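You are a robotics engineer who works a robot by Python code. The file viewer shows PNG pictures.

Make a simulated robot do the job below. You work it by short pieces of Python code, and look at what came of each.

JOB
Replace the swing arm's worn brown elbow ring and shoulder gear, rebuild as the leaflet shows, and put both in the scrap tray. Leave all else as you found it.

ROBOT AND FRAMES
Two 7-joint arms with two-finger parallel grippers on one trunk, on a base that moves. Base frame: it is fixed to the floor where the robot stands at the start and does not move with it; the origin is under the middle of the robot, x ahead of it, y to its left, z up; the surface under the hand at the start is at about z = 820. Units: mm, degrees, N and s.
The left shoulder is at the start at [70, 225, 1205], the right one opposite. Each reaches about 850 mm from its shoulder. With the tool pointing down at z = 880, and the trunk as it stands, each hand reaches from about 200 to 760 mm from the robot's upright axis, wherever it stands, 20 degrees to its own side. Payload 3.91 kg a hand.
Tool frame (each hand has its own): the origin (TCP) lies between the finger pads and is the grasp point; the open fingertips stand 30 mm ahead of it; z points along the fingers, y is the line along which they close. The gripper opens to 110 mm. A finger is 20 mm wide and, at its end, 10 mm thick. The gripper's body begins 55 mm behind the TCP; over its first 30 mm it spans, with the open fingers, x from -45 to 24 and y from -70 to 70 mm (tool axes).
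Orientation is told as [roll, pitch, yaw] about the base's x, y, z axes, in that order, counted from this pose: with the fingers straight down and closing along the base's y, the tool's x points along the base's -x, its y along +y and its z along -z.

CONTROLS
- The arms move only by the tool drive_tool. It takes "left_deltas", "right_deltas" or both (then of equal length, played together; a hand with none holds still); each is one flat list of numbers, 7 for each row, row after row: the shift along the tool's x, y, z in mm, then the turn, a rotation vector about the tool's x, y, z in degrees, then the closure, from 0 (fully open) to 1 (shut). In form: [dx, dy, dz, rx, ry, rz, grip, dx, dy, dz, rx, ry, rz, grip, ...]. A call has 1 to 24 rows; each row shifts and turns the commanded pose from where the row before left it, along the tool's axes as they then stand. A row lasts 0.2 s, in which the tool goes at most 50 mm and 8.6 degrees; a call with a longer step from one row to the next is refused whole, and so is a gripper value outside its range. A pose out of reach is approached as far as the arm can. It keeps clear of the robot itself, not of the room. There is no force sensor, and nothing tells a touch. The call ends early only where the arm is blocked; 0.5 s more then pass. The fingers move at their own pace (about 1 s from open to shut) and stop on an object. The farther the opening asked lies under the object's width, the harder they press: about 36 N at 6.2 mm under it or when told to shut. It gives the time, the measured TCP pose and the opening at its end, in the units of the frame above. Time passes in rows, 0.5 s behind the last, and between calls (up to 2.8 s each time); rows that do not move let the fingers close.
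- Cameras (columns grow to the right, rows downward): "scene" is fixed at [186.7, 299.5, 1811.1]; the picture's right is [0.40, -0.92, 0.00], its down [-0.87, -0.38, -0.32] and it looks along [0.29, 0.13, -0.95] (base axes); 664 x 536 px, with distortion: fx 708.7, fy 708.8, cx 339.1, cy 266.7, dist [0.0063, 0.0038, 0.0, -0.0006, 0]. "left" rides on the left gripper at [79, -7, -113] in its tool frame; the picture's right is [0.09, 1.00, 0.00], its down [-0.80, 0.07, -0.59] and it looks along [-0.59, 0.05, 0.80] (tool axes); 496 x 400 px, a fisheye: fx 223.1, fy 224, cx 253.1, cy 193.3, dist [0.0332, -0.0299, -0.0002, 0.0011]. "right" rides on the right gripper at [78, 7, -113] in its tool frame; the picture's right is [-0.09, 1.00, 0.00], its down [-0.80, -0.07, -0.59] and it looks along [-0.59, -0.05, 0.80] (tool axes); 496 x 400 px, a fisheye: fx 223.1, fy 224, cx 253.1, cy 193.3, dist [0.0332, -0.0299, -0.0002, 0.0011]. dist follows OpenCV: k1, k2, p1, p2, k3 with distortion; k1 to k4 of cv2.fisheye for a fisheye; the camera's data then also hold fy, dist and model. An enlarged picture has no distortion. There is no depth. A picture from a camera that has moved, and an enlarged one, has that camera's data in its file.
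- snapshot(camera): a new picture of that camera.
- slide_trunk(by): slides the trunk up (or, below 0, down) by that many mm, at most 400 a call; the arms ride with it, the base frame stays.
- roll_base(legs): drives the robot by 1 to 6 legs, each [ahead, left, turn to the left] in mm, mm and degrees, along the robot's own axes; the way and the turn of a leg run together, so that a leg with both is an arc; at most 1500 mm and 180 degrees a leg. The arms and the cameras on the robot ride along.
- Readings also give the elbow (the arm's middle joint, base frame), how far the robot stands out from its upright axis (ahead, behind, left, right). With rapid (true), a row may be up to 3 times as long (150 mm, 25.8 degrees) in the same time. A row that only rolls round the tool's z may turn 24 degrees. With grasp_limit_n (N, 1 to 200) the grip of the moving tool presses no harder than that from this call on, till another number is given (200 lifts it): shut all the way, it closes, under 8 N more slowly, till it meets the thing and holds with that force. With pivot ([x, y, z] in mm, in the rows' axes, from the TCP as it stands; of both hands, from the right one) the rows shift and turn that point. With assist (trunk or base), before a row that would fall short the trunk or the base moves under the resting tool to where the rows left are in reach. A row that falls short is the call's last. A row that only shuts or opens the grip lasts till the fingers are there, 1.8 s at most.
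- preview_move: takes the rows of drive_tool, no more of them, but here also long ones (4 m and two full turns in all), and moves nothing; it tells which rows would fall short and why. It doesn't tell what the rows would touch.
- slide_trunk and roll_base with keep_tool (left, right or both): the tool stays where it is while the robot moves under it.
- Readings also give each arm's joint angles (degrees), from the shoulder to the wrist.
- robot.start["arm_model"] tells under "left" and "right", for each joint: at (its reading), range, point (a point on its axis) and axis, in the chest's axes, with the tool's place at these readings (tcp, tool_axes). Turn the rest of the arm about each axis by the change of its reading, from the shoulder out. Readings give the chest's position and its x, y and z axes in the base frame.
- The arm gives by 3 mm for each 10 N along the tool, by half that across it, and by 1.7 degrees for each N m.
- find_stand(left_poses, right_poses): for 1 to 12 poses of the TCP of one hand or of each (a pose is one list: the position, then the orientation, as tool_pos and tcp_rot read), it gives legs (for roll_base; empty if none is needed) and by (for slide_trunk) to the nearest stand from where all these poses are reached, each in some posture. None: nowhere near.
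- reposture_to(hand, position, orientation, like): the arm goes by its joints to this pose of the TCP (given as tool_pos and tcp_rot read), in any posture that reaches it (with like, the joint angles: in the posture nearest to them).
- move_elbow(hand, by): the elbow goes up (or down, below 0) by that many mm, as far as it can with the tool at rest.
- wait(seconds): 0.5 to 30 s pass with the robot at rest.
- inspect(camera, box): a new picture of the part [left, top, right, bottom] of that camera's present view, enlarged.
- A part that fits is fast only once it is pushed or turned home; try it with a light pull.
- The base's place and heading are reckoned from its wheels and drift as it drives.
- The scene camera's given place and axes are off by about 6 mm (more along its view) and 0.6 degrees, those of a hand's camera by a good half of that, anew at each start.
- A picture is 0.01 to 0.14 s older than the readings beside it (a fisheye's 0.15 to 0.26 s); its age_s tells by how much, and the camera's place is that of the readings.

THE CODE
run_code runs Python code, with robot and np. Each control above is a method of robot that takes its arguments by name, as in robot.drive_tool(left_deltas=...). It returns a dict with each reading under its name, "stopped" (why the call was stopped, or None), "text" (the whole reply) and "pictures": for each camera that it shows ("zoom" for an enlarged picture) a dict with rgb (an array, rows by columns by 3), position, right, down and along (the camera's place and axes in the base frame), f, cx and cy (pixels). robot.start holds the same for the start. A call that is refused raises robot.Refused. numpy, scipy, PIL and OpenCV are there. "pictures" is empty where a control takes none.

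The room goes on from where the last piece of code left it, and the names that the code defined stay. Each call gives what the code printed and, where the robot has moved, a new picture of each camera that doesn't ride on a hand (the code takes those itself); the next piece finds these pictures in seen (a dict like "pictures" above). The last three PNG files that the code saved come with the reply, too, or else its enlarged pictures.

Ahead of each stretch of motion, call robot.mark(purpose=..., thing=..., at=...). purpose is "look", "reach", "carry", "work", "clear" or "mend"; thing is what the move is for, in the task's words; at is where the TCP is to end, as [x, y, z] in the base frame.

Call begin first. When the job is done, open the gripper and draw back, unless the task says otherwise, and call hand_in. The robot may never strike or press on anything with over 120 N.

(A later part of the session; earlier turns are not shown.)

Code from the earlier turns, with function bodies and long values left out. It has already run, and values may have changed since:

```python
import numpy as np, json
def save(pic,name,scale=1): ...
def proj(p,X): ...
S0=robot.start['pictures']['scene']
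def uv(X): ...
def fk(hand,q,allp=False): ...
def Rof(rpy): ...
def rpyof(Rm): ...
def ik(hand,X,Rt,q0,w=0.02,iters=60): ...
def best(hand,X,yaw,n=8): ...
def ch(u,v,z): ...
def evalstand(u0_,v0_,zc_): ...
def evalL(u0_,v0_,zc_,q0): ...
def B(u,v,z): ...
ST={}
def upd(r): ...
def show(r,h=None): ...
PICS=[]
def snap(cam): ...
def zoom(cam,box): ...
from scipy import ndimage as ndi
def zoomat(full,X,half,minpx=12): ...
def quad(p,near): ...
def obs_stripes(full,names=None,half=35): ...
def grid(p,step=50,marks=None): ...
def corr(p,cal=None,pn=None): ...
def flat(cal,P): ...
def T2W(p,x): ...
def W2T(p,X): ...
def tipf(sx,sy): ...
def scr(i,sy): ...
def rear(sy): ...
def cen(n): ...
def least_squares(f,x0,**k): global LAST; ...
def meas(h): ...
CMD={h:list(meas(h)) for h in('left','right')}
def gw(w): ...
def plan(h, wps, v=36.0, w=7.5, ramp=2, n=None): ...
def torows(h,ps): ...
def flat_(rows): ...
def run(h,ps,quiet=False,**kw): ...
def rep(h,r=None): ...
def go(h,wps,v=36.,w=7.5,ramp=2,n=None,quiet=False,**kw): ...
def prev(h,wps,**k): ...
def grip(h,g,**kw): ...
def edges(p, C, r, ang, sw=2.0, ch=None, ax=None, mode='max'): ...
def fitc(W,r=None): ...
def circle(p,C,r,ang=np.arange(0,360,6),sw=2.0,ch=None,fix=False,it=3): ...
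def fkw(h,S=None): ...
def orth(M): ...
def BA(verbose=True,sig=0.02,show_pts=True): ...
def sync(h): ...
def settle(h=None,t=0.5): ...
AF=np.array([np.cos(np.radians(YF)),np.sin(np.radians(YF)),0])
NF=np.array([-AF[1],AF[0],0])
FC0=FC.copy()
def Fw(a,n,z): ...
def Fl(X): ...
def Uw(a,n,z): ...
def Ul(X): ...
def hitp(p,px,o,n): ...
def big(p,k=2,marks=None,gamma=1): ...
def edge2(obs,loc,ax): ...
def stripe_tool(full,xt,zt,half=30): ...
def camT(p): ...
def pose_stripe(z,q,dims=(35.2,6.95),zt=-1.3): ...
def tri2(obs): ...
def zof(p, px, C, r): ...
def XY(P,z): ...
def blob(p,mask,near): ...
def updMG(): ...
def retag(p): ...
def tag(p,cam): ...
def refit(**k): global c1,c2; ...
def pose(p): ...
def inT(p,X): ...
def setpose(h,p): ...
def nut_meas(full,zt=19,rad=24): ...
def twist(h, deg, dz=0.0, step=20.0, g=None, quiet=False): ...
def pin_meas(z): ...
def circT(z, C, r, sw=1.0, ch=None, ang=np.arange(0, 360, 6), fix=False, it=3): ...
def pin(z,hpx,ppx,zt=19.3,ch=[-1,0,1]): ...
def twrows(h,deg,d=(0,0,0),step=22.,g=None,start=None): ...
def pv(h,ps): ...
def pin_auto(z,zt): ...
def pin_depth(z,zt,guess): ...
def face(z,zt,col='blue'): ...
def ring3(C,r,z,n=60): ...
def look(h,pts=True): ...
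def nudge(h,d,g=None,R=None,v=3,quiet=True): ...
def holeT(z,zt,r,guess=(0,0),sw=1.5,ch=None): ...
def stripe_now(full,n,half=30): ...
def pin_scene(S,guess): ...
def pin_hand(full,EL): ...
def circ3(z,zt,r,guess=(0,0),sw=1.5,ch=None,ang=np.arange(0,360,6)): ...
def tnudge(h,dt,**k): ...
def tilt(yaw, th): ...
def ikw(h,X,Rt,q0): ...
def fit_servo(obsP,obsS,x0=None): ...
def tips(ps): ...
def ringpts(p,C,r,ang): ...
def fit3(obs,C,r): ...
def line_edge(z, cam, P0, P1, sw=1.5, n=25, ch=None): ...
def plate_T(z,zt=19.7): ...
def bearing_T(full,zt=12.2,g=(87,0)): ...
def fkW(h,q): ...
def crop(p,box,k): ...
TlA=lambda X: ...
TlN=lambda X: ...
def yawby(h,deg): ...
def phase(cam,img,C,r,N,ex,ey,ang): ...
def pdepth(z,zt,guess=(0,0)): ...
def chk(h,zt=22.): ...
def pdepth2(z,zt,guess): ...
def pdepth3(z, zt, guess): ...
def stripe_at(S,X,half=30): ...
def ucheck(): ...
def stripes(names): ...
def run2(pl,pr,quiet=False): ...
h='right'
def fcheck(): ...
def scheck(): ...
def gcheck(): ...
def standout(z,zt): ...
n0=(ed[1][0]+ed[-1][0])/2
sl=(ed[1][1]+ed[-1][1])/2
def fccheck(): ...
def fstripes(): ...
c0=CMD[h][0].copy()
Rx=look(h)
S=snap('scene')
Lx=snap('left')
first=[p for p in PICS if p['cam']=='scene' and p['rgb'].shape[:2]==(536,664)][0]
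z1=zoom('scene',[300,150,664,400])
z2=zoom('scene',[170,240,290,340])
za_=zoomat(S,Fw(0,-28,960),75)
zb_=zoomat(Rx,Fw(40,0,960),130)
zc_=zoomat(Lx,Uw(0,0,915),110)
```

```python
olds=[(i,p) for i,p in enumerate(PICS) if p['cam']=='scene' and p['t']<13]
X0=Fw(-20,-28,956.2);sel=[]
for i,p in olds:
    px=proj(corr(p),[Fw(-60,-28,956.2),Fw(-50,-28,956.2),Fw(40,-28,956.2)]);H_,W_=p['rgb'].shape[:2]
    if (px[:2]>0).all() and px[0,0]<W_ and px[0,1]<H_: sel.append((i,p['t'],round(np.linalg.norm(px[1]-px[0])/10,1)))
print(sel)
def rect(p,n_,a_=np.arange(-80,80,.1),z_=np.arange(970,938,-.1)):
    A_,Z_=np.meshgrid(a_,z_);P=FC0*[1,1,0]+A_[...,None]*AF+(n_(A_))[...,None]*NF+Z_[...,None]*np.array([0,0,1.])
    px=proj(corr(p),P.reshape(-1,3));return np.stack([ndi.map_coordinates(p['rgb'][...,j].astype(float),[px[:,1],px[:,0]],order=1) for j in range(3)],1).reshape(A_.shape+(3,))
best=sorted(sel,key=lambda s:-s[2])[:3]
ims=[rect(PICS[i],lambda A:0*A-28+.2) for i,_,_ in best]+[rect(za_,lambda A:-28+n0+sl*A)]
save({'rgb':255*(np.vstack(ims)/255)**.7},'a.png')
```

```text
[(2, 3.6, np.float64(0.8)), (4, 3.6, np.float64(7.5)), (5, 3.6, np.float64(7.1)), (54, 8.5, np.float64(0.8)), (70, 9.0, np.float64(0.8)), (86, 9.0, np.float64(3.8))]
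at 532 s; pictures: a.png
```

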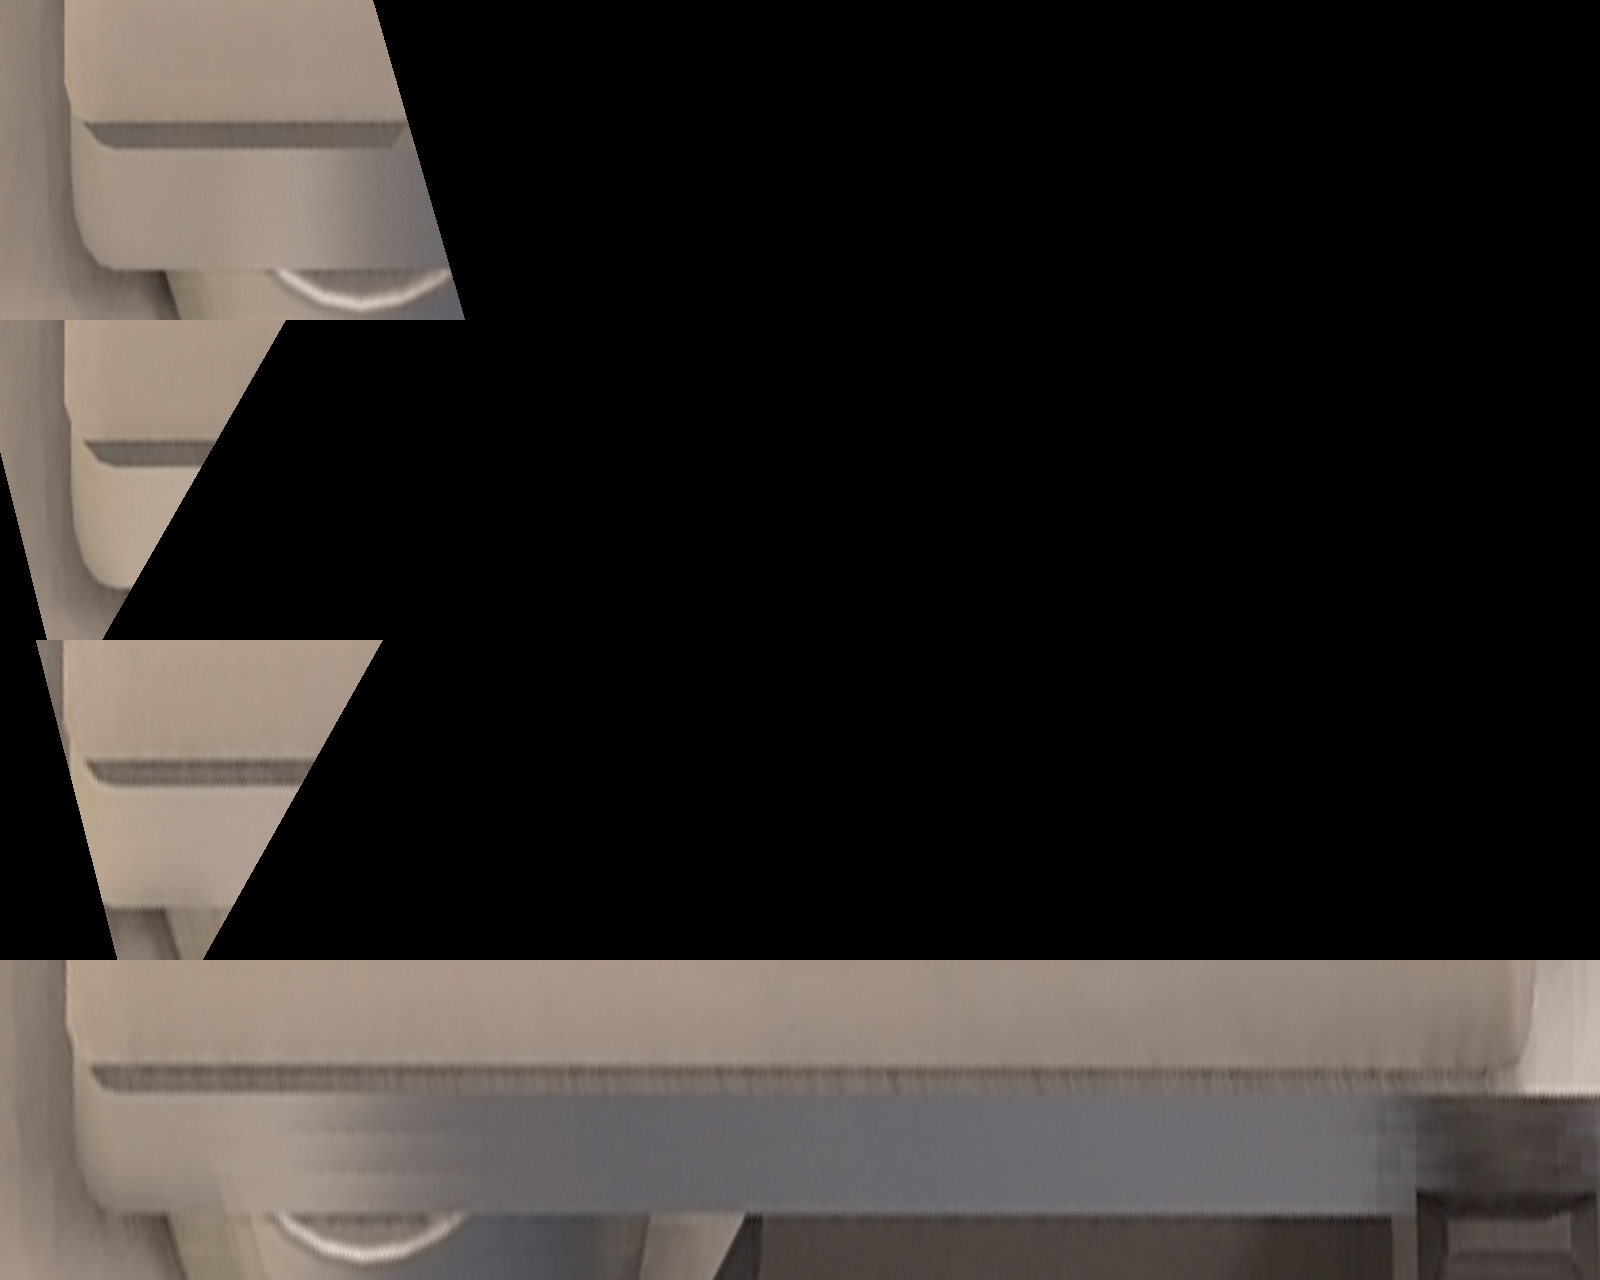

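Request:
hand_in()

```text
Handed in.
```

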